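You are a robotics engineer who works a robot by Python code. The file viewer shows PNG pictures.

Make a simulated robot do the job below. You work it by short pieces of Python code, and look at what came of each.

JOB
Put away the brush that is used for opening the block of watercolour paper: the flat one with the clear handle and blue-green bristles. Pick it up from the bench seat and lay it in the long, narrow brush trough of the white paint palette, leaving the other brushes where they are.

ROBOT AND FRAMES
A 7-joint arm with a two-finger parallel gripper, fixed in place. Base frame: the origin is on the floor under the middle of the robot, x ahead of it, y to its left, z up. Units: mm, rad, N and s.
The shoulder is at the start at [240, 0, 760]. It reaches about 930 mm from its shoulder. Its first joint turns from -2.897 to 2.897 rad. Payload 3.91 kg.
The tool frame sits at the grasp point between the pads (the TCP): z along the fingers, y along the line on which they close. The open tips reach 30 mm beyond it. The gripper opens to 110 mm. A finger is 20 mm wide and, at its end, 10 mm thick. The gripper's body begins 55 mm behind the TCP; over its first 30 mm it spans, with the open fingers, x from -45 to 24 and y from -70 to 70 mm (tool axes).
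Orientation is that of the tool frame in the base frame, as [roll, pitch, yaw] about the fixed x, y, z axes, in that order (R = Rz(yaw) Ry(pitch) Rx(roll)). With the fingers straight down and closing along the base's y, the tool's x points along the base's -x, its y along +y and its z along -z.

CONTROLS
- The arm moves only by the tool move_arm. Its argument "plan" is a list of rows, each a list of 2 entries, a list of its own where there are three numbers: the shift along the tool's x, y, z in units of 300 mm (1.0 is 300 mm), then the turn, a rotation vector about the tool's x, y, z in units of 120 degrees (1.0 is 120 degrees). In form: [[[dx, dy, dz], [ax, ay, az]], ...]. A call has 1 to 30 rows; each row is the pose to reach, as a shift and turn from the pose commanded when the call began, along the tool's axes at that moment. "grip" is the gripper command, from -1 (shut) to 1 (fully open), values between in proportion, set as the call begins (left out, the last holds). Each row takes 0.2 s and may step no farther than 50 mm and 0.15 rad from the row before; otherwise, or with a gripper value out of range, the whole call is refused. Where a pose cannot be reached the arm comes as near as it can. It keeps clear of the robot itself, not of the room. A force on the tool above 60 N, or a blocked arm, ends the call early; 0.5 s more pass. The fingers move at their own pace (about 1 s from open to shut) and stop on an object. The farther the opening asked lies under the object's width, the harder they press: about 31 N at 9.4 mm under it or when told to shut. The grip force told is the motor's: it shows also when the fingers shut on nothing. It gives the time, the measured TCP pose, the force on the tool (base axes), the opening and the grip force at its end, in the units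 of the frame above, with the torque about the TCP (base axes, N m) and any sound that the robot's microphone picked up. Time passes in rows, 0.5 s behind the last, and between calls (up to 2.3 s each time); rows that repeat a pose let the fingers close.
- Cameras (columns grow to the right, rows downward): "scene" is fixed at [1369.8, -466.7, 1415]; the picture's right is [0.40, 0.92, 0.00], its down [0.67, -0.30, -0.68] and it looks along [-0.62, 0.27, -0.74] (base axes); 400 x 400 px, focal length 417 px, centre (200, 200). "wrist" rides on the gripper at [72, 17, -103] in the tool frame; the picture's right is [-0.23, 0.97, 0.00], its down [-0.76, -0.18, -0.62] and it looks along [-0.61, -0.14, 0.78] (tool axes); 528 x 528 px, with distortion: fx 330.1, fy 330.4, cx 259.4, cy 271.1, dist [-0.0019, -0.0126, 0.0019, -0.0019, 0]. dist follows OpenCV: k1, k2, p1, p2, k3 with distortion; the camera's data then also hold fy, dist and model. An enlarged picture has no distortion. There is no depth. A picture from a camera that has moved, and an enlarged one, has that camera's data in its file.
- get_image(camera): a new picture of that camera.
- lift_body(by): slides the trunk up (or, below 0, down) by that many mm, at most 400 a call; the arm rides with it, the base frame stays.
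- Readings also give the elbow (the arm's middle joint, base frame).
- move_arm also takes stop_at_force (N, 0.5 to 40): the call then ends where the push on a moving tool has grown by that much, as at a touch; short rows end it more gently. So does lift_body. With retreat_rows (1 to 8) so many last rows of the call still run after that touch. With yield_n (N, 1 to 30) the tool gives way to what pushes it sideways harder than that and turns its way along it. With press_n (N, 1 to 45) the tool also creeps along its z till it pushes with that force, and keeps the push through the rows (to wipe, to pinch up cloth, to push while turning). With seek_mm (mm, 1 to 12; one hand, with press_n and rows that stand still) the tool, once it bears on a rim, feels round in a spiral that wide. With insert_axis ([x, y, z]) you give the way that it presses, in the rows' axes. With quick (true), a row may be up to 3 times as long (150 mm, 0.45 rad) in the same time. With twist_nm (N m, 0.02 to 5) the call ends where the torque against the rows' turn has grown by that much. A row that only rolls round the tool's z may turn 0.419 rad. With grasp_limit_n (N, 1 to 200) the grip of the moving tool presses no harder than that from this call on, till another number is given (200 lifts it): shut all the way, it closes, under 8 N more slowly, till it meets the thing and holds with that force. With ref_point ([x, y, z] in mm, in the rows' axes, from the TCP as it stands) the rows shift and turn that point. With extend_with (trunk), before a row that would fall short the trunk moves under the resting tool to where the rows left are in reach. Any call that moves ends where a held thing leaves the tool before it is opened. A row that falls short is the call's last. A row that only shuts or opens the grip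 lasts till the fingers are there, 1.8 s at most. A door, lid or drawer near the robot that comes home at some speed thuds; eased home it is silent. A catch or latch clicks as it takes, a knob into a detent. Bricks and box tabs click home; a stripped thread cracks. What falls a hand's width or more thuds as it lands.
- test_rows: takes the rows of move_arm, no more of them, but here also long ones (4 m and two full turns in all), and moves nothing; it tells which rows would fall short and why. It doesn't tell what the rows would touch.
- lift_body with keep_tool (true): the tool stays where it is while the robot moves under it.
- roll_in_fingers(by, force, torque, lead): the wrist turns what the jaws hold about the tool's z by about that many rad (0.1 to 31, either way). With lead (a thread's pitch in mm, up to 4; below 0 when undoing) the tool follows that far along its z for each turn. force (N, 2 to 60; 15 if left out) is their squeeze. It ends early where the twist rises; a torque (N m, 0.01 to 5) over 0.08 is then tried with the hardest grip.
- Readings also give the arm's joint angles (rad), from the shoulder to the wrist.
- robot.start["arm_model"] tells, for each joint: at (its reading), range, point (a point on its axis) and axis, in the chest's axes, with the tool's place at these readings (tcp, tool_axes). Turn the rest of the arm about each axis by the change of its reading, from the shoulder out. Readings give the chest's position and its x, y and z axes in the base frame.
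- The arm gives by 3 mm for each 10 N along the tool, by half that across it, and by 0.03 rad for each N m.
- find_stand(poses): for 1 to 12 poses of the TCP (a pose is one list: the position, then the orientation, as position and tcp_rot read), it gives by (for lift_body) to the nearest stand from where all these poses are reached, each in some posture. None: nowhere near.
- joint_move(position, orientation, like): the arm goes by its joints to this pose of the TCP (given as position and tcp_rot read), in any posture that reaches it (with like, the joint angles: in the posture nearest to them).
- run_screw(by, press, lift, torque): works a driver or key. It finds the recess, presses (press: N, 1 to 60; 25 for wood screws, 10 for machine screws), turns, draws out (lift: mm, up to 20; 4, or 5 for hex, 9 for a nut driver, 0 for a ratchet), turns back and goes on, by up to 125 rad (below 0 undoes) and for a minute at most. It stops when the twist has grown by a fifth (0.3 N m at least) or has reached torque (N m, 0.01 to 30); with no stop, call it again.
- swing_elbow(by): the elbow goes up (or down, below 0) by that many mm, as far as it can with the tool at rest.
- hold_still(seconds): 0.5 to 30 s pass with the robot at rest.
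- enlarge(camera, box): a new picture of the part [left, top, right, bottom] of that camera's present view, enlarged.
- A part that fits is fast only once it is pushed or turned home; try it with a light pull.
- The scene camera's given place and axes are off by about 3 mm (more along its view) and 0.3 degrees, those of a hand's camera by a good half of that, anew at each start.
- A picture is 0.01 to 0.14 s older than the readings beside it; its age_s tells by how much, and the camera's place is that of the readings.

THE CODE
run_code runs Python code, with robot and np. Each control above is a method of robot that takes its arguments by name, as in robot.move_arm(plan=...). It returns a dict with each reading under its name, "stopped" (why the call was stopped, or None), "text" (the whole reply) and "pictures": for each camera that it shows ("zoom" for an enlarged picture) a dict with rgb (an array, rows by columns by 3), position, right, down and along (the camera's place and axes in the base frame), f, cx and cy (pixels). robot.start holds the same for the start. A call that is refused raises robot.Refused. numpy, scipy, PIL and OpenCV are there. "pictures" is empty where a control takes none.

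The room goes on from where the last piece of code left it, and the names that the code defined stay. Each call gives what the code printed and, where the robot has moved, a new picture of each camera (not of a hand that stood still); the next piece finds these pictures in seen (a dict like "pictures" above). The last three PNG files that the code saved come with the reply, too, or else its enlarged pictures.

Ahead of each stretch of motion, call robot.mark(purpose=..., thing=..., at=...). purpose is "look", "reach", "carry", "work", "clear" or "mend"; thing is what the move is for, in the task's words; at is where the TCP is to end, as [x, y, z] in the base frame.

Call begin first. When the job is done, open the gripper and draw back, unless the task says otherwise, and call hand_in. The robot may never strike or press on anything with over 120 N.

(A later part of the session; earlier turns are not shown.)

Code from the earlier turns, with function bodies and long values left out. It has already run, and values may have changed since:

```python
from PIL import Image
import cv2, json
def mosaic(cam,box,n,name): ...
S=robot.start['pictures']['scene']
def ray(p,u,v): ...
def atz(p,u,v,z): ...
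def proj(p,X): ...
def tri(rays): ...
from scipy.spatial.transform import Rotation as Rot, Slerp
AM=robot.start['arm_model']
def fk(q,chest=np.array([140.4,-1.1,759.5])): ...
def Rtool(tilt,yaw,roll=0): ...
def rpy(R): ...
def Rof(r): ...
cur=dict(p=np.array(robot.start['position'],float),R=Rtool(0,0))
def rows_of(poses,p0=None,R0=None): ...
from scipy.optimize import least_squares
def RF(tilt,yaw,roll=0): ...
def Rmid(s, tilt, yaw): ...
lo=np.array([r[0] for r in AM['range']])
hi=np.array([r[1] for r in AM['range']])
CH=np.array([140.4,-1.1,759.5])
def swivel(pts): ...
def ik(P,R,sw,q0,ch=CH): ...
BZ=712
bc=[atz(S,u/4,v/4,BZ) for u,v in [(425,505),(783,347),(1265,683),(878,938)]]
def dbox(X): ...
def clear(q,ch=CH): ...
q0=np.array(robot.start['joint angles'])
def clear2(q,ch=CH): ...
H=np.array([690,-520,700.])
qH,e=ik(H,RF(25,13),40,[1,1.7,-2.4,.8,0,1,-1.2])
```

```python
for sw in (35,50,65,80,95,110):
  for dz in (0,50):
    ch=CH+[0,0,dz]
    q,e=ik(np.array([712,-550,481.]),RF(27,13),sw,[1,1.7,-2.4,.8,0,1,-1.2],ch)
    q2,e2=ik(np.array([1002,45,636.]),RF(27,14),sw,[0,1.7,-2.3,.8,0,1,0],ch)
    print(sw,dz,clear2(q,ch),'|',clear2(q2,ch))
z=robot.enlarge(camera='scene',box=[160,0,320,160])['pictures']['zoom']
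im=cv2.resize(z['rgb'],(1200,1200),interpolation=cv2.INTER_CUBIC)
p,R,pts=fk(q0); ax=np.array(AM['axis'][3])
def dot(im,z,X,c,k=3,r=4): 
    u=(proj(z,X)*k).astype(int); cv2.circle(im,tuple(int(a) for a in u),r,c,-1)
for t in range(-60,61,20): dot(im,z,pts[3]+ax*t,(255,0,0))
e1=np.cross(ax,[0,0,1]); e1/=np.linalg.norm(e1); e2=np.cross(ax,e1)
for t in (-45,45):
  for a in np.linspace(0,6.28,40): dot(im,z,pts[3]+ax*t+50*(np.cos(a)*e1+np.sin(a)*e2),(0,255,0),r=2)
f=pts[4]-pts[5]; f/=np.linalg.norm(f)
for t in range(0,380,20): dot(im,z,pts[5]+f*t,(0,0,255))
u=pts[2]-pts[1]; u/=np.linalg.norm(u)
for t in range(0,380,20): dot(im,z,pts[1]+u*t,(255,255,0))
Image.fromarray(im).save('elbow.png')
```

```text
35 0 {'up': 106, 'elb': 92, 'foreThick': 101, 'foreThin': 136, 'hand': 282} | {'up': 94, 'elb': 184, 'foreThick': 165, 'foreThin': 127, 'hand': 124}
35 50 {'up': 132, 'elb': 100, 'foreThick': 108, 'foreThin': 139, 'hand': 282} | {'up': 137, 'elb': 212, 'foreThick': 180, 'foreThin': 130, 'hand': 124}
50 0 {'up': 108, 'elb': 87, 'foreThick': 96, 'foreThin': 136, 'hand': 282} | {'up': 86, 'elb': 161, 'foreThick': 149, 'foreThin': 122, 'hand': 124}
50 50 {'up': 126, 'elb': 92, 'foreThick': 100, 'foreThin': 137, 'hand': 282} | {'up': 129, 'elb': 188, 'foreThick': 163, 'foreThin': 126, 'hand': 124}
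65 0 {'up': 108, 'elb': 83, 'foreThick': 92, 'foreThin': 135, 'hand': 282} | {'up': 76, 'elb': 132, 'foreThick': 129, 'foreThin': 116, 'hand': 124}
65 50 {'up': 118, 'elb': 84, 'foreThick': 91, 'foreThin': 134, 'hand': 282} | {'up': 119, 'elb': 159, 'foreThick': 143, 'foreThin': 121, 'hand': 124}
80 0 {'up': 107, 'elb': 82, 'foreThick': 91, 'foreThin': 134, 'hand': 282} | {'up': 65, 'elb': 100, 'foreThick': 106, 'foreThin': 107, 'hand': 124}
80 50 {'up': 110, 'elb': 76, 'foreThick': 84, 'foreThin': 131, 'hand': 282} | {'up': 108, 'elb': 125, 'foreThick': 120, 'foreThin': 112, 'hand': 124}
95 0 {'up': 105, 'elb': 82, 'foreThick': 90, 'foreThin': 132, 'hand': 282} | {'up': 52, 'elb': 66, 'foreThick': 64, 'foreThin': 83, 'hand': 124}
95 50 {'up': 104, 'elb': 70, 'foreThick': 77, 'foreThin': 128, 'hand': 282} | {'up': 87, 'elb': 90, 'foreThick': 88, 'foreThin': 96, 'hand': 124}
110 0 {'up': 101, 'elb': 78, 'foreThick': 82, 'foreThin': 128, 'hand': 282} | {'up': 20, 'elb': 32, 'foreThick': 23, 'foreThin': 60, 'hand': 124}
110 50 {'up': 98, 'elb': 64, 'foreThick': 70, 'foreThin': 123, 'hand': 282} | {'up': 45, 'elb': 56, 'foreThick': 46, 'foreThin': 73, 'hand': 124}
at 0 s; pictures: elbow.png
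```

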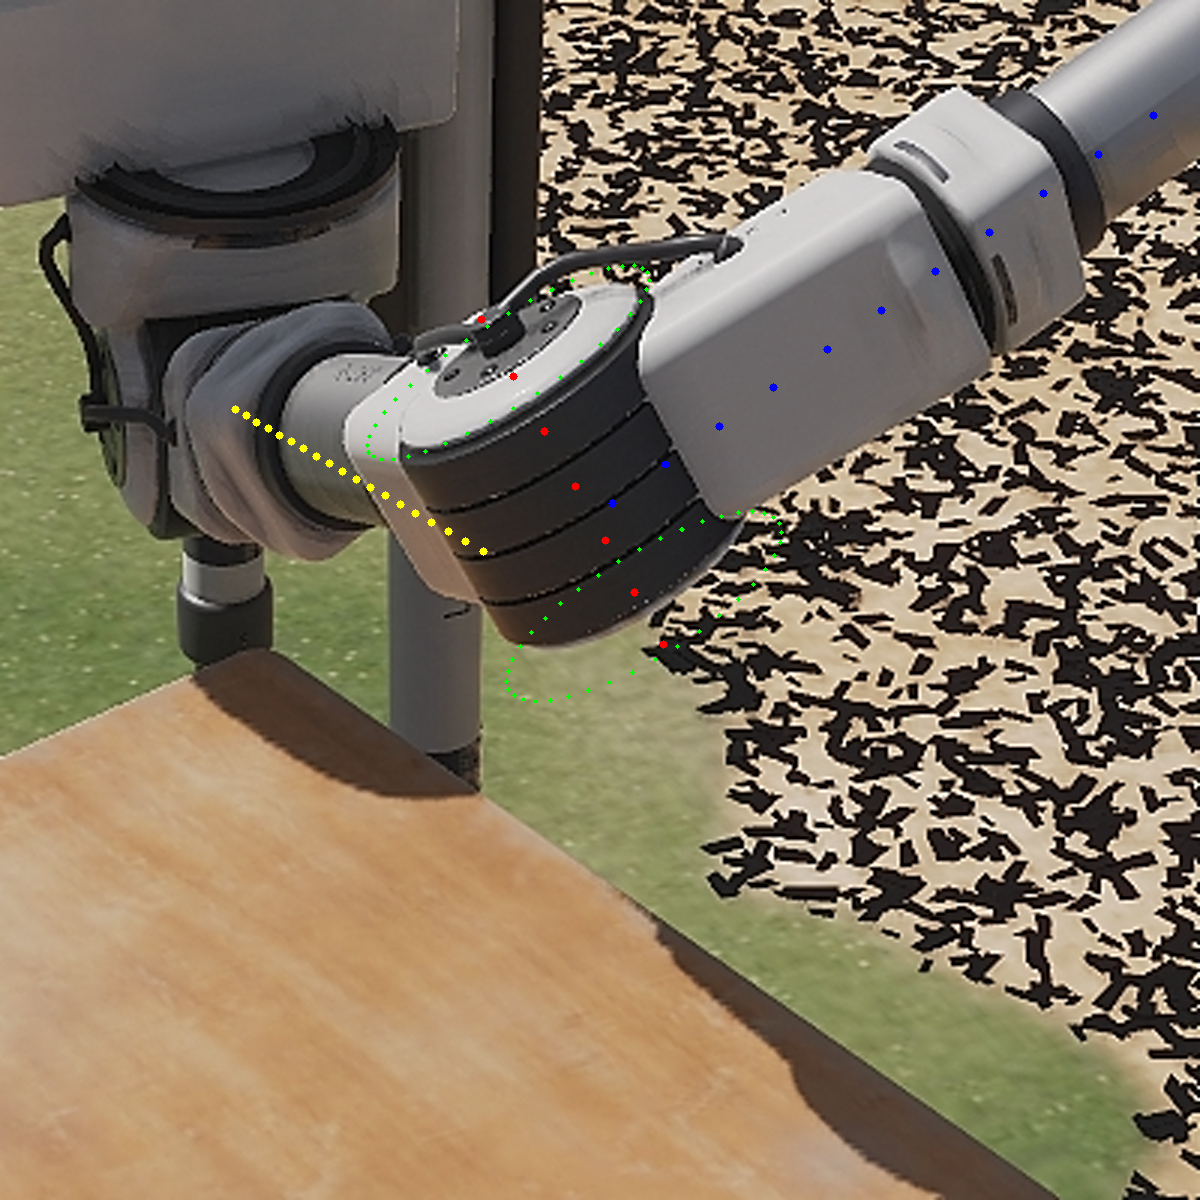

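```python
TILT=27
def prof(n,a=0.22):
    t=np.linspace(0,1,2001); v=np.minimum(1,np.minimum(t/a,(1-t)/a)); v=np.sin(v*np.pi/2)
    s=np.cumsum(v); s=(s-s[0])/(s[-1]-s[0]); return np.interp(np.arange(1,n+1)/n,t,s)
def bez(C,ss):
    from scipy.special import comb
    C=np.array(C,float); n=len(C)-1; t=np.linspace(0,1,1001)
    B=sum(comb(n,i)*(t**i*(1-t)**(n-i))[:,None]*C[i] for i in range(n+1))
    L=np.r_[0,np.cumsum(np.linalg.norm(np.diff(B,axis=0),axis=1))]
    return np.array([[np.interp(s*L[-1],L,B[:,k]) for k in range(3)] for s in ss])
def steps(poses):
    ps=[(cur['p'],cur['R'])]+list(poses)
    return max(np.linalg.norm(np.array(b[0])-a[0]) for a,b in zip(ps,ps[1:])),max(Rot.from_matrix(a[1].T@b[1]).magnitude() for a,b in zip(ps,ps[1:]))
def go(poses,**kw):
    r=robot.move_arm(plan=rows_of(poses),**kw)
    if r['stopped'] is None:
        cur['p']=np.array(poses[-1][0],float); cur['R']=poses[-1][1]
    else:
        cur['p']=np.array(r['position'],float); cur['R']=Rof(r['tcp_rot'])
    print(r['text']); return r
ss=prof(30)
H=np.array([690,-525,680.])
Ps=bez([cur['p'],[650,0,850],[690,-500,900],H],ss)
poses=[(p,Rmid(s,TILT,13)) for p,s in zip(Ps,ss)]
print(steps(poses), min(dbox(p+30*R[:,2]) for p,R in poses))
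t=robot.test_rows(plan=rows_of(poses)); print(t['text'])
if 'every row' in t['text']:
    robot.mark(purpose='reach',thing='flat brush with the clear handle',at=H.tolist())
    r=go(poses)
    q=np.array(r['joint angles']); ch=np.array(r['chest position'])
    print('swivel',swivel(fk(q,ch)[2]),clear2(q,ch))
```

```text
(np.float64(35.79284489959157), 0.11714727477147709) 101.4546248356948
every row is in reach
time_s: 6.5
position: [687.7, -524.1, 677.6]
tcp_rot: [3.137, -0.473, 0.228]
force: [-0.3, -0.2, 0.3]
ft_torque: [-0.01, -0.03, -0.03]
opening: 110.0
grasp_force: 0.0
joint angles: [1.487, 1.55, -1.225, 1.047, -1.471, 1.487, -0.668]
elbow: [302.9, -356.2, 764.5]
joints allow a turn about the tool's z of: [3.665, -2.269]
trunk travel left (down, up): [-275.0, 407.0]
chest position: [140.4, -1.2, 759.9]
chest axes: [[1.0, 0.0, 0.0], [0.0, 1.0, -0.0001], [0.0, 0.0001, 1.0]]
swivel 107.89060233825715 {'up': 120, 'elb': 134, 'foreThick': 132, 'foreThin': 156, 'hand': 254}
at 6 s; pictures: scene, wrist
```

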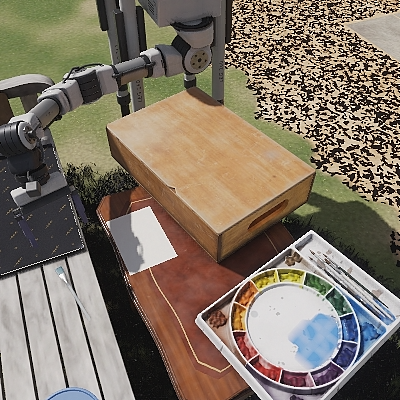

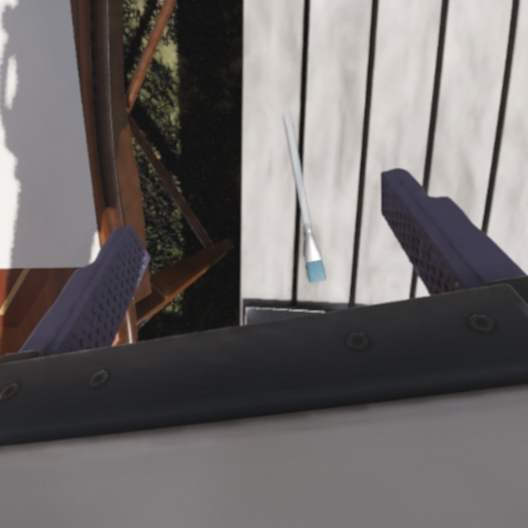

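```python
W1=seen['wrist']; print({a:b for a,b in W1.items() if a!='rgb'})
def zoom(cam,box,name,k=2):
    z=robot.enlarge(camera=cam,box=box)['pictures']['zoom']
    Image.fromarray(z['rgb']).resize((z['rgb'].shape[1]*k,z['rgb'].shape[0]*k),Image.BICUBIC).save(name)
    z=dict(z); z['k']=k
    return z
def zr(z,u,v): 
    k=z['k']; return ray(z,(u+.5)/k-.5,(v+.5)/k-.5)
Z1a=zoom('wrist',[265,210,355,300],'w1a.png')
Z1b=zoom('wrist',[250,95,340,185],'w1b.png')
ZS=zoom('scene',[38,260,105,327],'sb.png',3)
```

```text
{'position': array([ 709.9, -537.4,  801.9]), 'right': array([ 0.021, -0.995, -0.102]), 'down': array([-0.978, -0.041,  0.206]), 'along': array([-0.209,  0.095, -0.973]), 'f': 330.1, 'cx': 259.4, 'cy': 271.1, 'fy': 330.4, 'dist': array([-0.002, -0.013,  0.002, -0.002,  0.   ]), 'model': 'radial', 'age_s': 0.024}
at 6 s; pictures: w1a.png, w1b.png, sb.png
```

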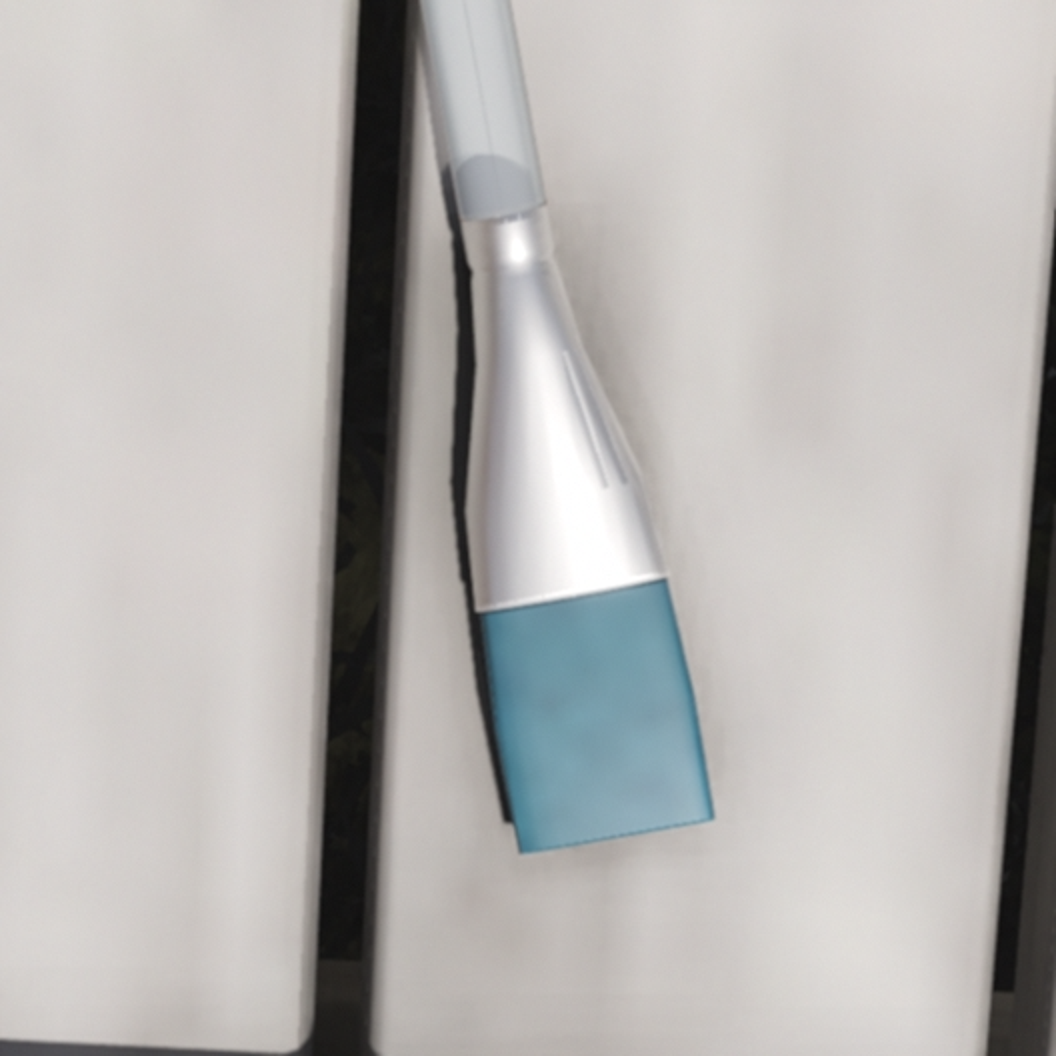

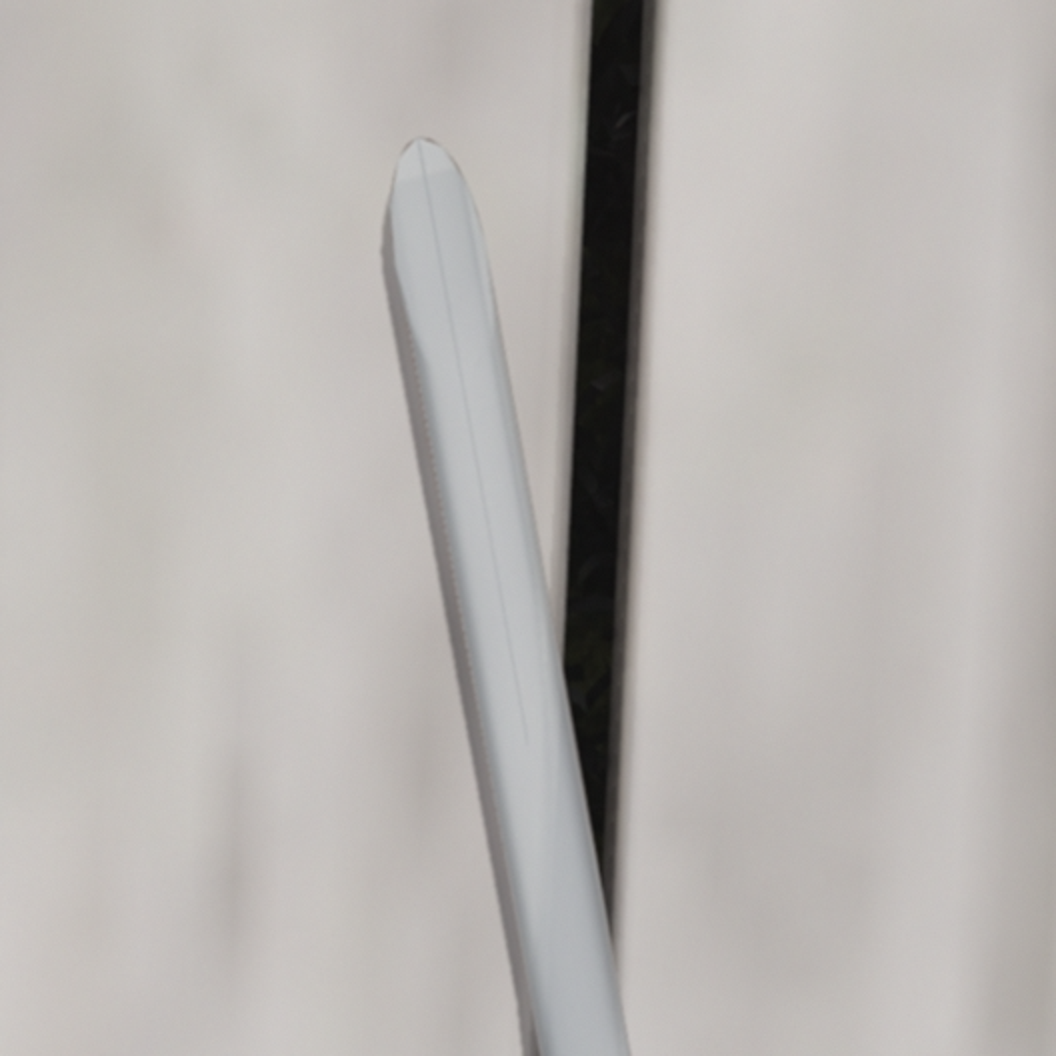

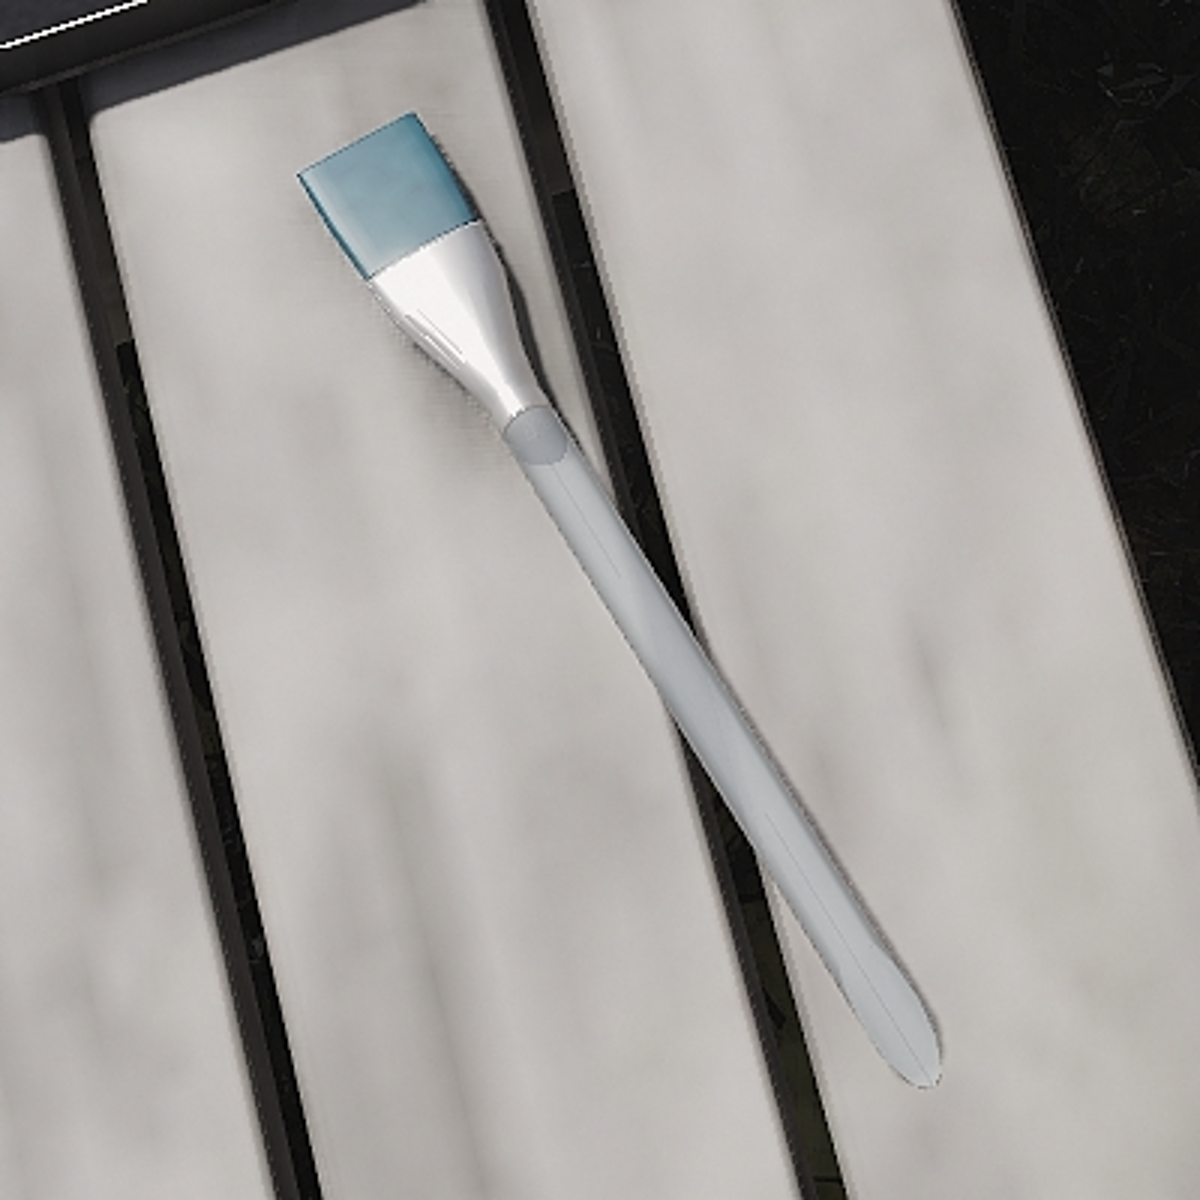

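```python
F={'tipL':(zr(Z1a,520,853),zr(ZS,414,112)),'tipR':(zr(Z1a,714,819),zr(ZS,298,175)),
   'ferL':(zr(Z1a,478,612),zr(ZS,479,220)),'ferR':(zr(Z1a,668,578),zr(ZS,367,281)),
   'neck':(zr(Z1a,503,197),zr(ZS,537,435)),'end':(zr(Z1b,420,138),zr(ZS,930,1087))}
X={}
for k,v in F.items():
    X[k],e=tri(v); print(k,X[k].round(1),e)
tip=(X['tipL']+X['tipR'])/2
d=X['end']-tip; print(np.linalg.norm(d),np.degrees(np.arctan2(d[1],d[0])),np.linalg.norm(X['tipL']-X['tipR']),np.linalg.norm(X['neck']-tip))
def onz(r,z): o,d=r; return o+d*(z-o[2])/d[2]
zz=X['neck'][2]
print('neck w',np.linalg.norm(onz(zr(Z1a,461,220),zz)-onz(zr(Z1a,546,205),zz)),'handle w',np.linalg.norm(onz(zr(Z1b,470,712),zz)-onz(zr(Z1b,568,695),zz)))
r=robot.get_image(camera='scene')
ZA=zoom('scene',[0,0,240,240],'sa.png',3)
```

```text
tipL [ 620.4 -559.2  436.7] [0.54, 0.54]
tipR [ 624.4 -577.7  436.1] [0.76, 0.76]
ferL [ 643.7 -554.   436.1] [0.5, 0.5]
ferR [ 647.6 -571.8  435.8] [0.58, 0.58]
neck [ 682.8 -554.2  432.8] [0.2, 0.2]
end [ 807.2 -525.4  426.9] [0.26, 0.26]
190.0085883594401 13.11639272201574 18.908781638792387 62.177910801783355
neck w 8.021520445097066 handle w 8.950630076196422
at 6 s; pictures: sa.png
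```

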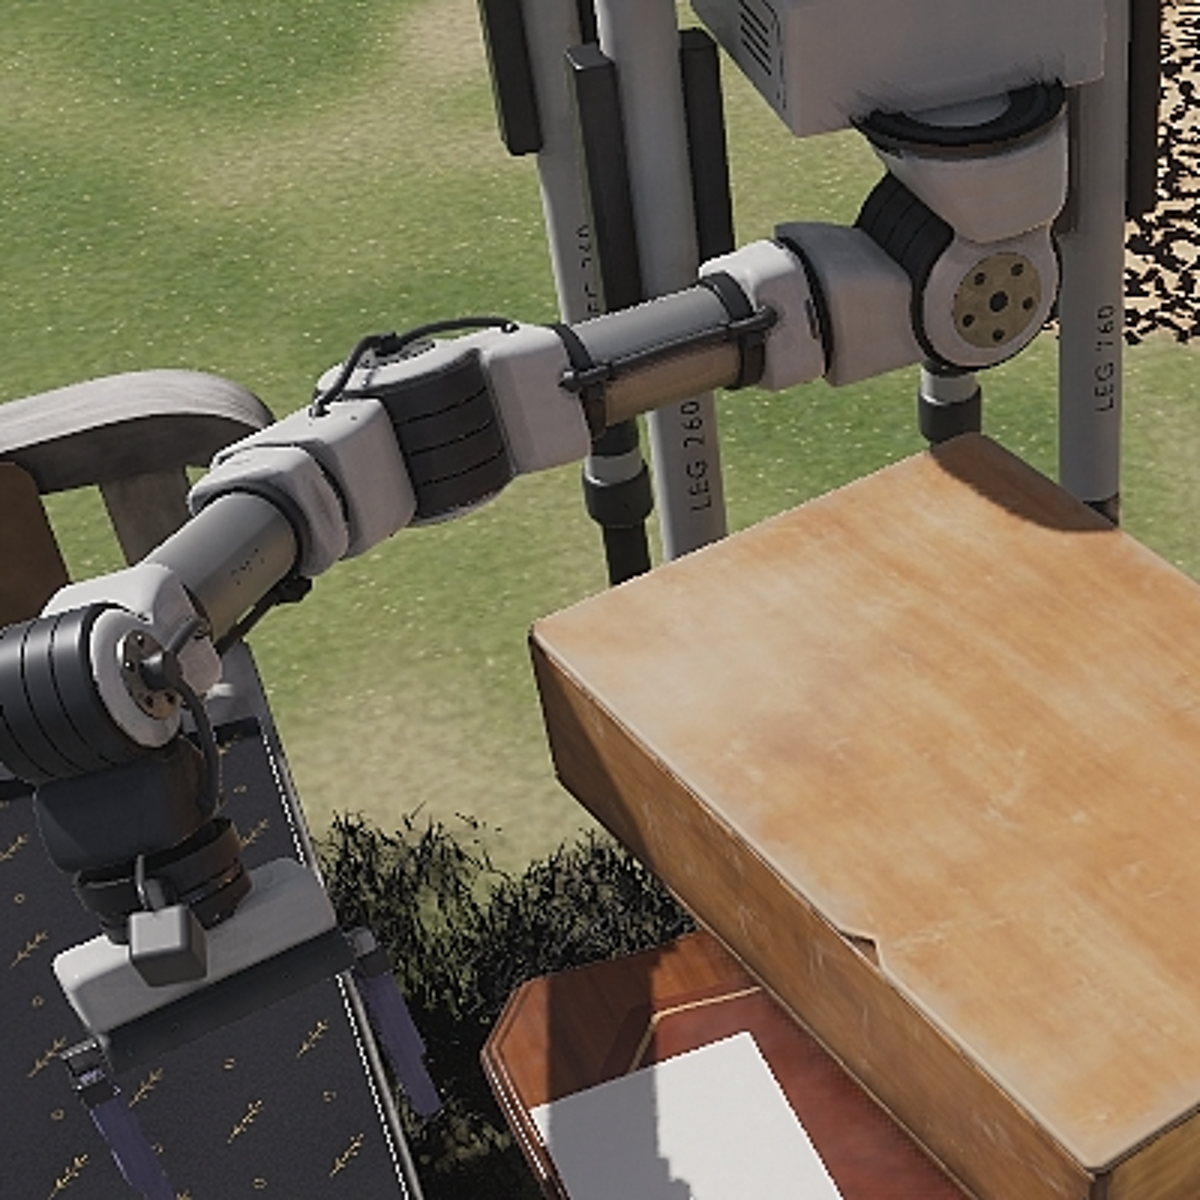

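```python
print(Z1a['position'],r['position'] if 'position' in r else None)
q1=np.array([1.487, 1.55, -1.225, 1.047, -1.471, 1.487, -0.668])
for P in ([697,-551,530],[697,-551,460]):
  for sw in (90,100,110,120,135):
    q,e=ik(np.array(P,float),RF(27,13),sw,q1)
    print(P,sw,q,fk(q)[2][3].round(),clear2(q))
# minimal-motion prediction of swivel
def sim(q,poses,ch=CH):
    out=[]
    for P,R in poses:
        for it in range(8):
            p,Rr,pts=fk(q,ch); e=np.r_[P-p,300*Rot.from_matrix(R@Rr.T).as_rotvec()]
            J=np.zeros((6,7))
            for i in range(7):
                dq=np.zeros(7); dq[i]=1e-4; p2,R2,_=fk(q+dq,ch)
                J[:,i]=np.r_[p2-p,300*Rot.from_matrix(R2@Rr.T).as_rotvec()]/1e-4
            q=np.clip(q+np.linalg.pinv(J)@e,lo,hi)
        out.append(q.copy())
    return out
qs=sim(q0,poses); print('min-norm prediction',qs[-1],swivel(fk(qs[-1])[2]))
qs=sim(q1,[(H+(np.array([697,-551,460])-H)*s,RF(27,13)) for s in np.linspace(0,1,12)]); print(qs[-1],swivel(fk(qs[-1])[2]),clear2(qs[-1]))
for z in (600,640,680): print('armrest',atz(S,57,92,z).round(),atz(S,40,75,z).round())
```

```text
[ 709.9 -537.4  801.9] None
[697, -551, 530] 90 [ 1.449  1.509 -1.6    0.895 -1.249  1.184 -0.86 ] [ 319. -353.  736.] {'up': 115, 'elb': 111, 'foreThick': 110, 'foreThin': 136, 'hand': 279}
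[697, -551, 530] 100 [ 1.445  1.433 -1.443  0.894 -1.413  1.257 -0.841] [ 320. -351.  715.] {'up': 112, 'elb': 107, 'foreThick': 107, 'foreThin': 134, 'hand': 279}
[697, -551, 530] 110 [ 1.429  1.359 -1.282  0.894 -1.572  1.332 -0.834] [ 324. -347.  694.] {'up': 108, 'elb': 102, 'foreThick': 101, 'foreThin': 131, 'hand': 279}
[697, -551, 530] 120 [ 1.401  1.289 -1.118  0.894 -1.728  1.407 -0.841] [ 331. -341.  674.] {'up': 104, 'elb': 93, 'foreThick': 92, 'foreThin': 128, 'hand': 279}
[697, -551, 530] 135 [ 1.336  1.195 -0.86   0.894 -1.961  1.516 -0.871] [ 346. -329.  649.] {'up': 96, 'elb': 75, 'foreThick': 72, 'foreThin': 122, 'hand': 279}
[697, -551, 460] 90 [ 1.418  1.415 -1.639  0.823 -1.263  1.107 -0.928] [ 329. -347.  701.] {'up': 109, 'elb': 96, 'foreThick': 100, 'foreThin': 132, 'hand': 279}
[697, -551, 460] 100 [ 1.417  1.345 -1.479  0.823 -1.43   1.175 -0.911] [ 329. -343.  682.] {'up': 107, 'elb': 96, 'foreThick': 97, 'foreThin': 129, 'hand': 279}
[697, -551, 460] 110 [ 1.405  1.276 -1.316  0.823 -1.592  1.244 -0.907] [ 331. -338.  663.] {'up': 104, 'elb': 92, 'foreThick': 91, 'foreThin': 126, 'hand': 279}
[697, -551, 460] 120 [ 1.38   1.21  -1.148  0.823 -1.75   1.314 -0.914] [ 337. -331.  646.] {'up': 101, 'elb': 85, 'foreThick': 82, 'foreThin': 121, 'hand': 279}
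[697, -551, 460] 135 [ 1.32   1.121 -0.884  0.823 -1.984  1.414 -0.945] [ 350. -318.  623.] {'up': 94, 'elb': 69, 'foreThick': 63, 'foreThin': 114, 'hand': 279}
min-norm prediction [ 1.418  1.437 -0.983  1.035 -1.704  1.627 -0.671] 123.3717911435874
[ 1.407  1.284 -1.335  0.823 -1.573  1.236 -0.907] 108.83315332045106 {'up': 104, 'elb': 92, 'foreThick': 92, 'foreThin': 126, 'hand': 279}
armrest [  17. -417.  600.] [-120. -453.  600.]
armrest [  83. -419.  640.] [ -47. -454.  640.]
armrest [ 150. -422.  680.] [  26. -454.  680.]
at 6 s; pictures: none, as the robot has not moved
```

```python
H2=np.array([703.2,-549.6,515.])
ss=prof(10,0.35)
Ps=bez([cur['p'],[703,-550,600],H2],ss)
poses=[(p,RF(TILT,13.1)) for p in Ps]
print(steps(poses))
robot.mark(purpose='reach',thing='flat brush with the clear handle',at=[703,-550,461])
r=go(poses,grip=-1+2*32/110)
q=np.array(r['joint angles']); ch=np.array(r['chest position'])
print('swivel',swivel(fk(q,ch)[2]),clear2(q,ch))
```

```text
(np.float64(22.55222046741188), 0.0017453292519942804)
time_s: 8.8
position: [700.8, -549.5, 513.9]
tcp_rot: [-3.141, -0.472, 0.228]
force: [0.4, 0.5, -0.7]
ft_torque: [0.04, -0.01, 0.0]
opening: 32.4
grasp_force: 0.1
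joint angles: [1.415, 1.354, -1.319, 0.86, -1.546, 1.293, -0.857]
elbow: [331.5, -346.2, 692.7]
joints allow a turn about the tool's z of: [3.84, -2.094]
trunk travel left (down, up): [-275.0, 407.0]
chest position: [140.4, -1.2, 759.9]
chest axes: [[1.0, 0.0, 0.0], [0.0, 1.0, 0.0], [0.0, 0.0, 1.0]]
swivel 108.17634822306348 {'up': 107, 'elb': 96, 'foreThick': 97, 'foreThin': 131, 'hand': 281}
at 9 s; pictures: scene, wrist
```

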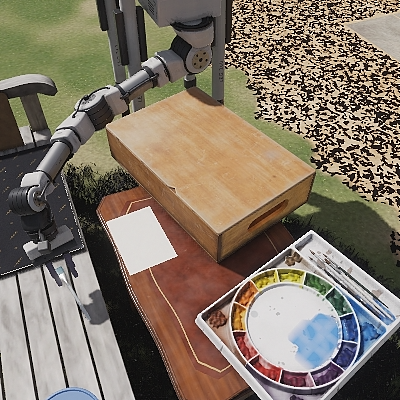

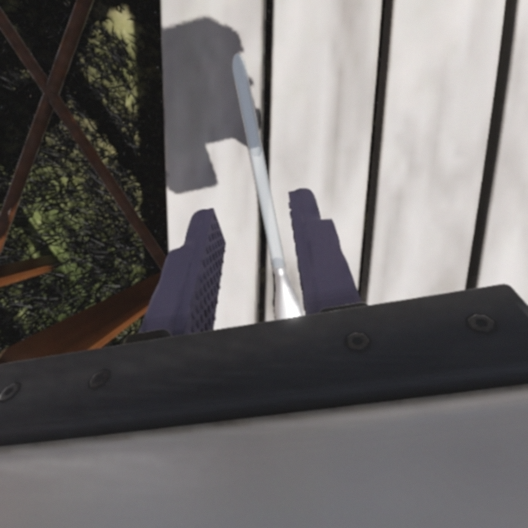

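```python
W2=seen['wrist']
Z2a=zoom('wrist',[180,170,340,330],'w2a.png')
Z2b=zoom('wrist',[195,35,285,125],'w2b.png')
ZS2=zoom('scene',[10,210,130,330],'s2.png',3)
print(Z2a['position'])
```

```text
[ 721.3 -563.6  637.5]
at 9 s; pictures: w2a.png, w2b.png, s2.png
```

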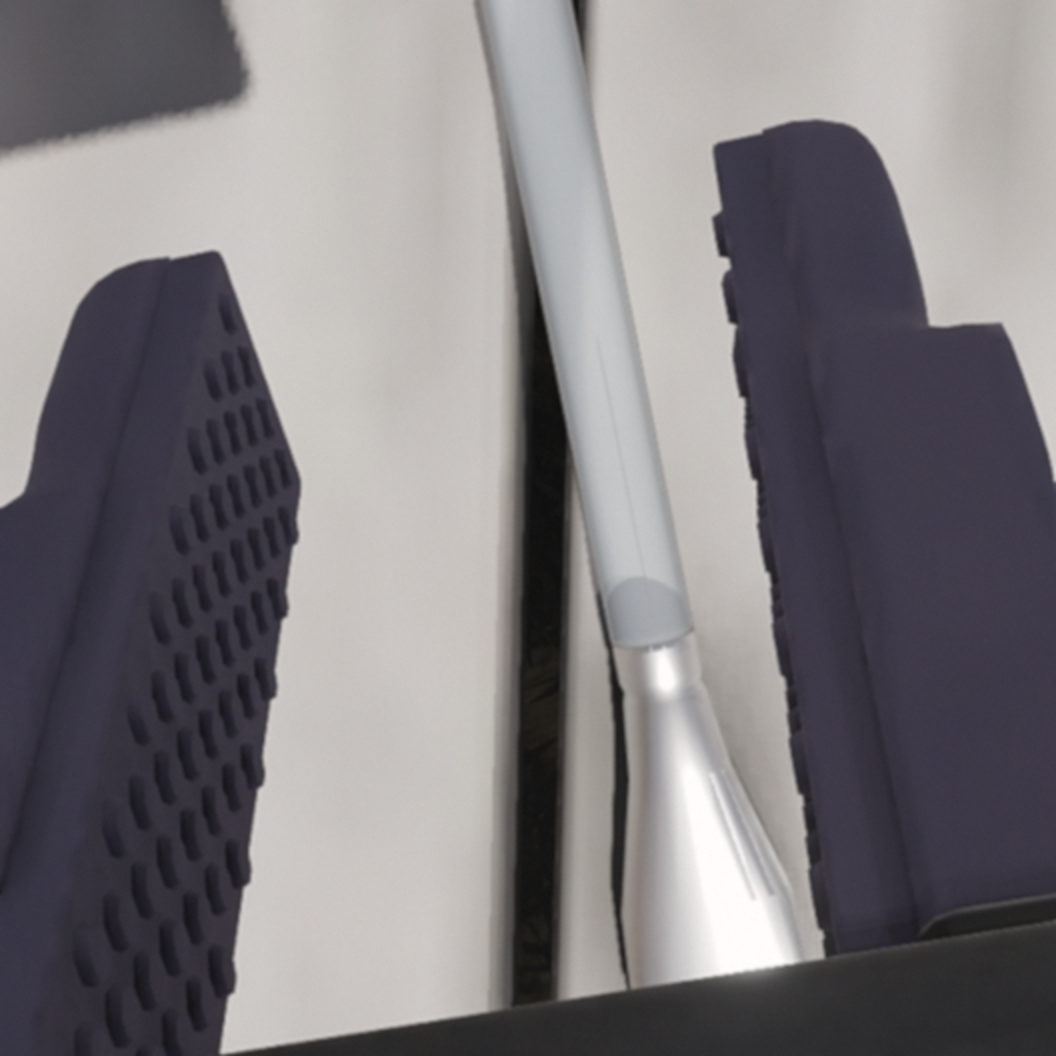

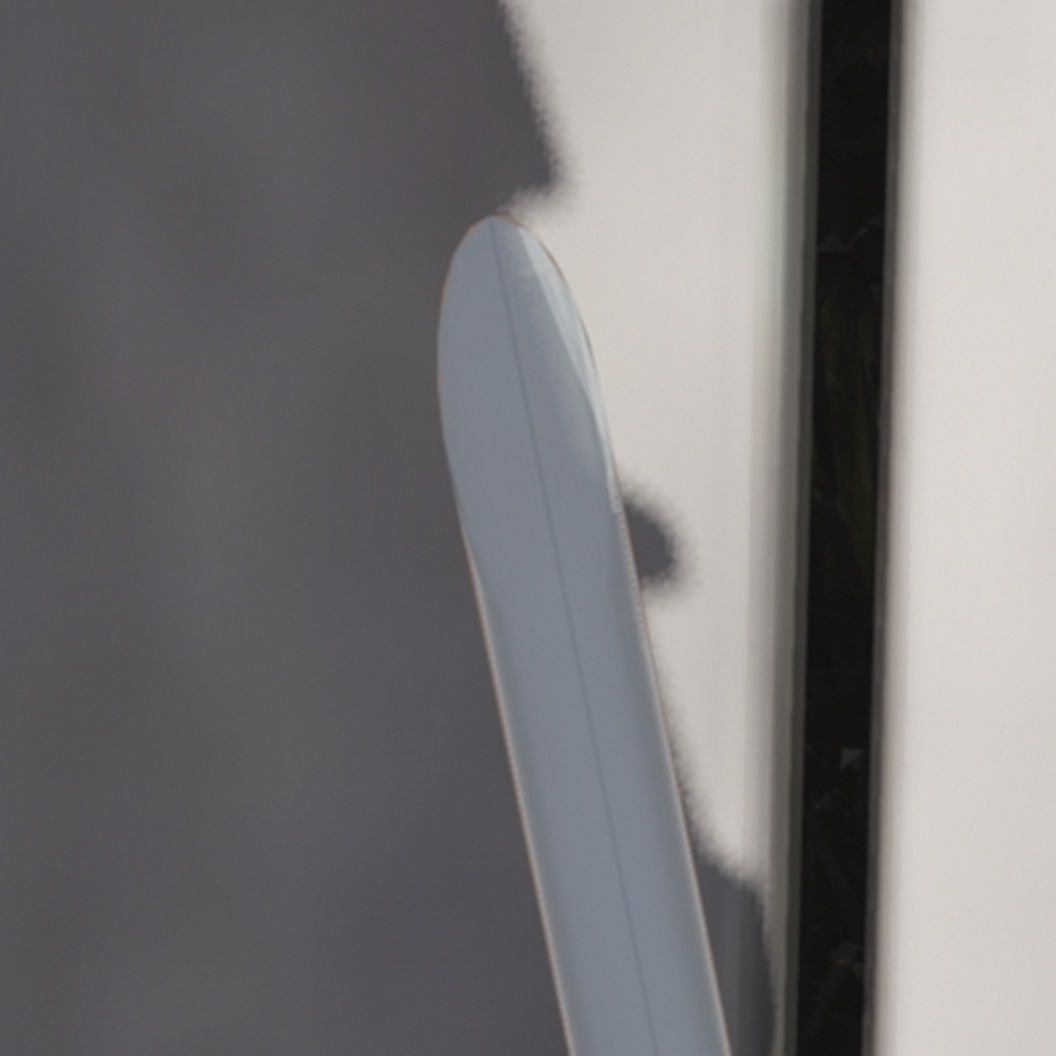

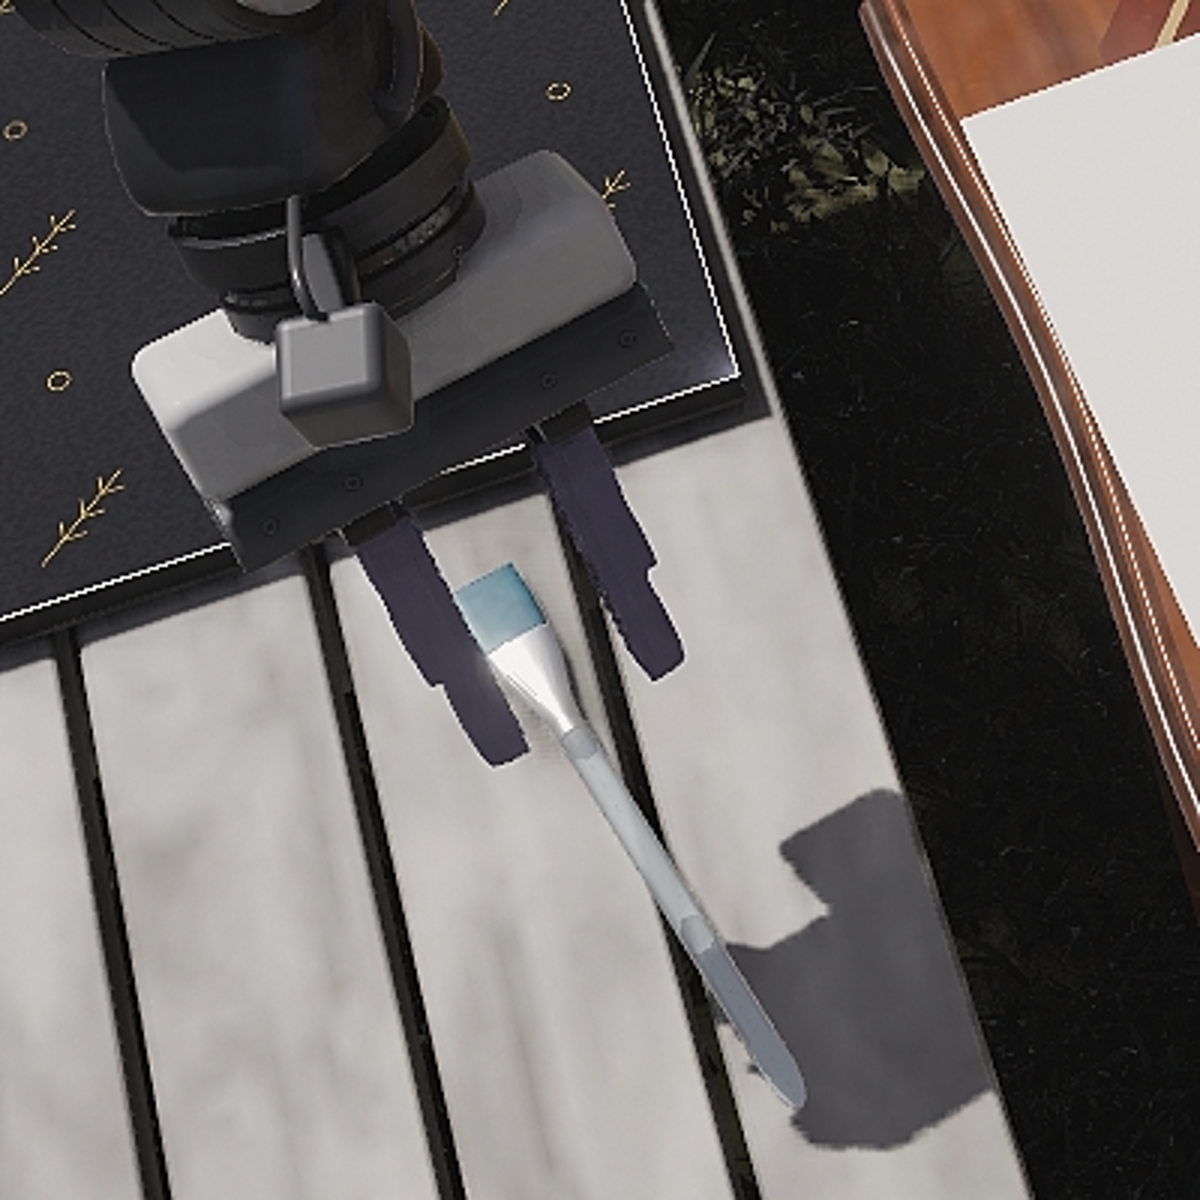

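```python
print('neck',tri([zr(Z1a,503,212),zr(Z2a,651,639)]),tri([zr(Z1a,503,212),zr(Z2a,651,639),zr(ZS,537,435)]))
print('end',tri([zr(Z1b,420,138),zr(Z2b,497,213)]),tri([zr(Z1b,420,138),zr(Z2b,497,213),zr(ZS,930,1087)]))
pm=np.array(r['position']); Rm=Rof(r['tcp_rot'])
for n,(z,u,v,h) in dict(neck=(Z2a,651,639,433),mid=(Z2a,598,335,432.5),far=(Z2a,528,20,432),end=(Z2b,497,213,428)).items():
    P=onz(zr(z,u,v),h); print(n,P.round(1),(Rm.T@(P-pm)).round(1))
# finger tip corners in tool frame (check of the hand camera): assume z=30 plane
def ontool(rr,axis,val):
    o,d=rr; o=Rm.T@(o-pm); d=Rm.T@d; return o+d*(val-o[axis])/d[axis]
print(ontool(zr(Z2a,218,251),2,30),ontool(zr(Z2a,714,145),2,30),ontool(zr(Z2a,300,485),2,30))
print(ontool(zr(Z2a,218,251),0,10),ontool(zr(Z2a,714,145),0,10),ontool(zr(Z2a,300,485),0,-10))
print('steps',ontool(zr(Z2a,1002,324),0,10),ontool(zr(Z2a,928,326),0,10))
print('h w',np.linalg.norm(onz(zr(Z2a,553,350),432.5)-onz(zr(Z2a,636,333),432.5)))
```

```text
neck (array([ 680.84 , -554.842,  432.208]), [0.88, 0.88]) (array([ 680.494, -554.802,  429.551]), [0.85, 0.95, 0.11])
end (array([ 811.095, -524.524,  411.48 ]), [0.12, 0.12]) (array([ 806.544, -525.841,  425.065]), [1.33, 1.24, 0.34])
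neck [ 680.5 -555.6  433. ] [-55.6   1.4  62.4]
mid [ 709.1 -549.6  432.5] [-29.8   2.   76.2]
far [ 737.4 -542.3  432. ] [-4.1  1.3 89.9]
end [ 804.4 -527.3  428. ] [ 55.3   1.9 124.7]
[  8.429 -17.374  30.   ] [ 8.359 16.539 30.   ] [-10.948 -17.463  30.   ]
[ 10.    -16.48   26.682] [10.    16.586 26.538] [-10.    -17.05   28.471]
steps [10.    29.935 -1.713] [10.    26.235 -0.433]
h w 7.935651111759286
at 9 s; pictures: none, as the robot has not moved
```

```python
Rg=RF(TILT,13.1)
xy=np.array([703.2+0.4+1.0,-549.6-1.75+0.25])
zs=[510,503,496,489,482,476,471,467.5,465]+list(np.arange(463.5,451,-1.0))
poses=[]
for i,z in enumerate(zs):
    s=min(1,(i+1)/5); p=np.r_[cur['p'][:2]*(1-s)+xy*s,z]; poses.append((p,Rg))
poses.append((poses[-1][0]+[0,0,1.2],Rg))
print(len(poses),steps(poses))
robot.mark(purpose='reach',thing='flat brush with the clear handle',at=[704,-551,459])
r=go(poses,stop_at_force=2.5,retreat_rows=1)
q=np.array(r['joint angles']); ch=np.array(r['chest position'])
print('swivel',swivel(fk(q,ch)[2]),clear2(q,ch))
```

```text
23 (np.float64(7.012018254397238), 0.0)
time_s: 14.2
position: [702.8, -550.5, 451.9]
tcp_rot: [-3.141, -0.472, 0.228]
force: [-0.3, 0.1, -1.4]
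ft_torque: [0.02, -0.01, -0.03]
opening: 32.4
grasp_force: 0.1
joint angles: [1.377, 1.281, -1.342, 0.773, -1.56, 1.218, -0.932]
elbow: [341.0, -330.6, 663.8]
joints allow a turn about the tool's z of: [3.84, -1.92]
trunk travel left (down, up): [-275.0, 407.0]
chest position: [140.4, -1.2, 759.9]
chest axes: [[1.0, 0.0, 0.0], [0.0, 1.0, 0.0], [0.0, 0.0, 1.0]]
stopped in row 23: the force on the tool changed by as much as was asked; the commanded pose now lies on the row's line, as far along as the tool got
swivel 108.30135015421021 {'up': 102, 'elb': 82, 'foreThick': 85, 'foreThin': 126, 'hand': 281}
at 14 s; pictures: scene, wrist
```

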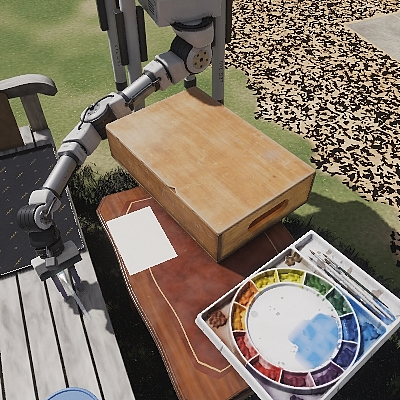

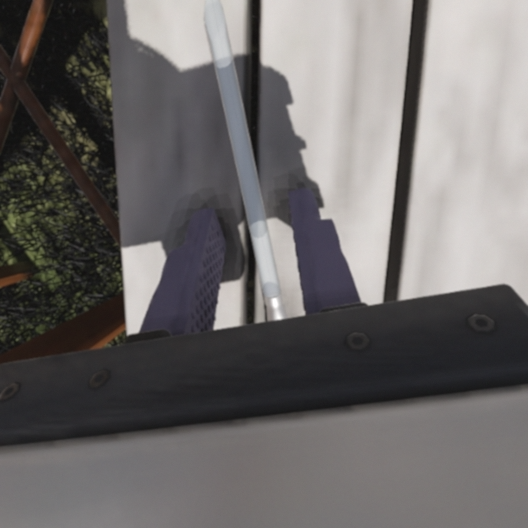

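```python
W3=seen['wrist']; r3=r
Z3a=zoom('wrist',[180,170,340,330],'w3a.png')
Z3b=zoom('wrist',[175,0,265,90],'w3b.png')
ZS3=zoom('scene',[35,260,105,330],'s3.png',3)
print(Z3a['position'])
```

```text
[ 724.6 -562.9  575.2]
at 14 s; pictures: w3a.png, w3b.png, s3.png
```

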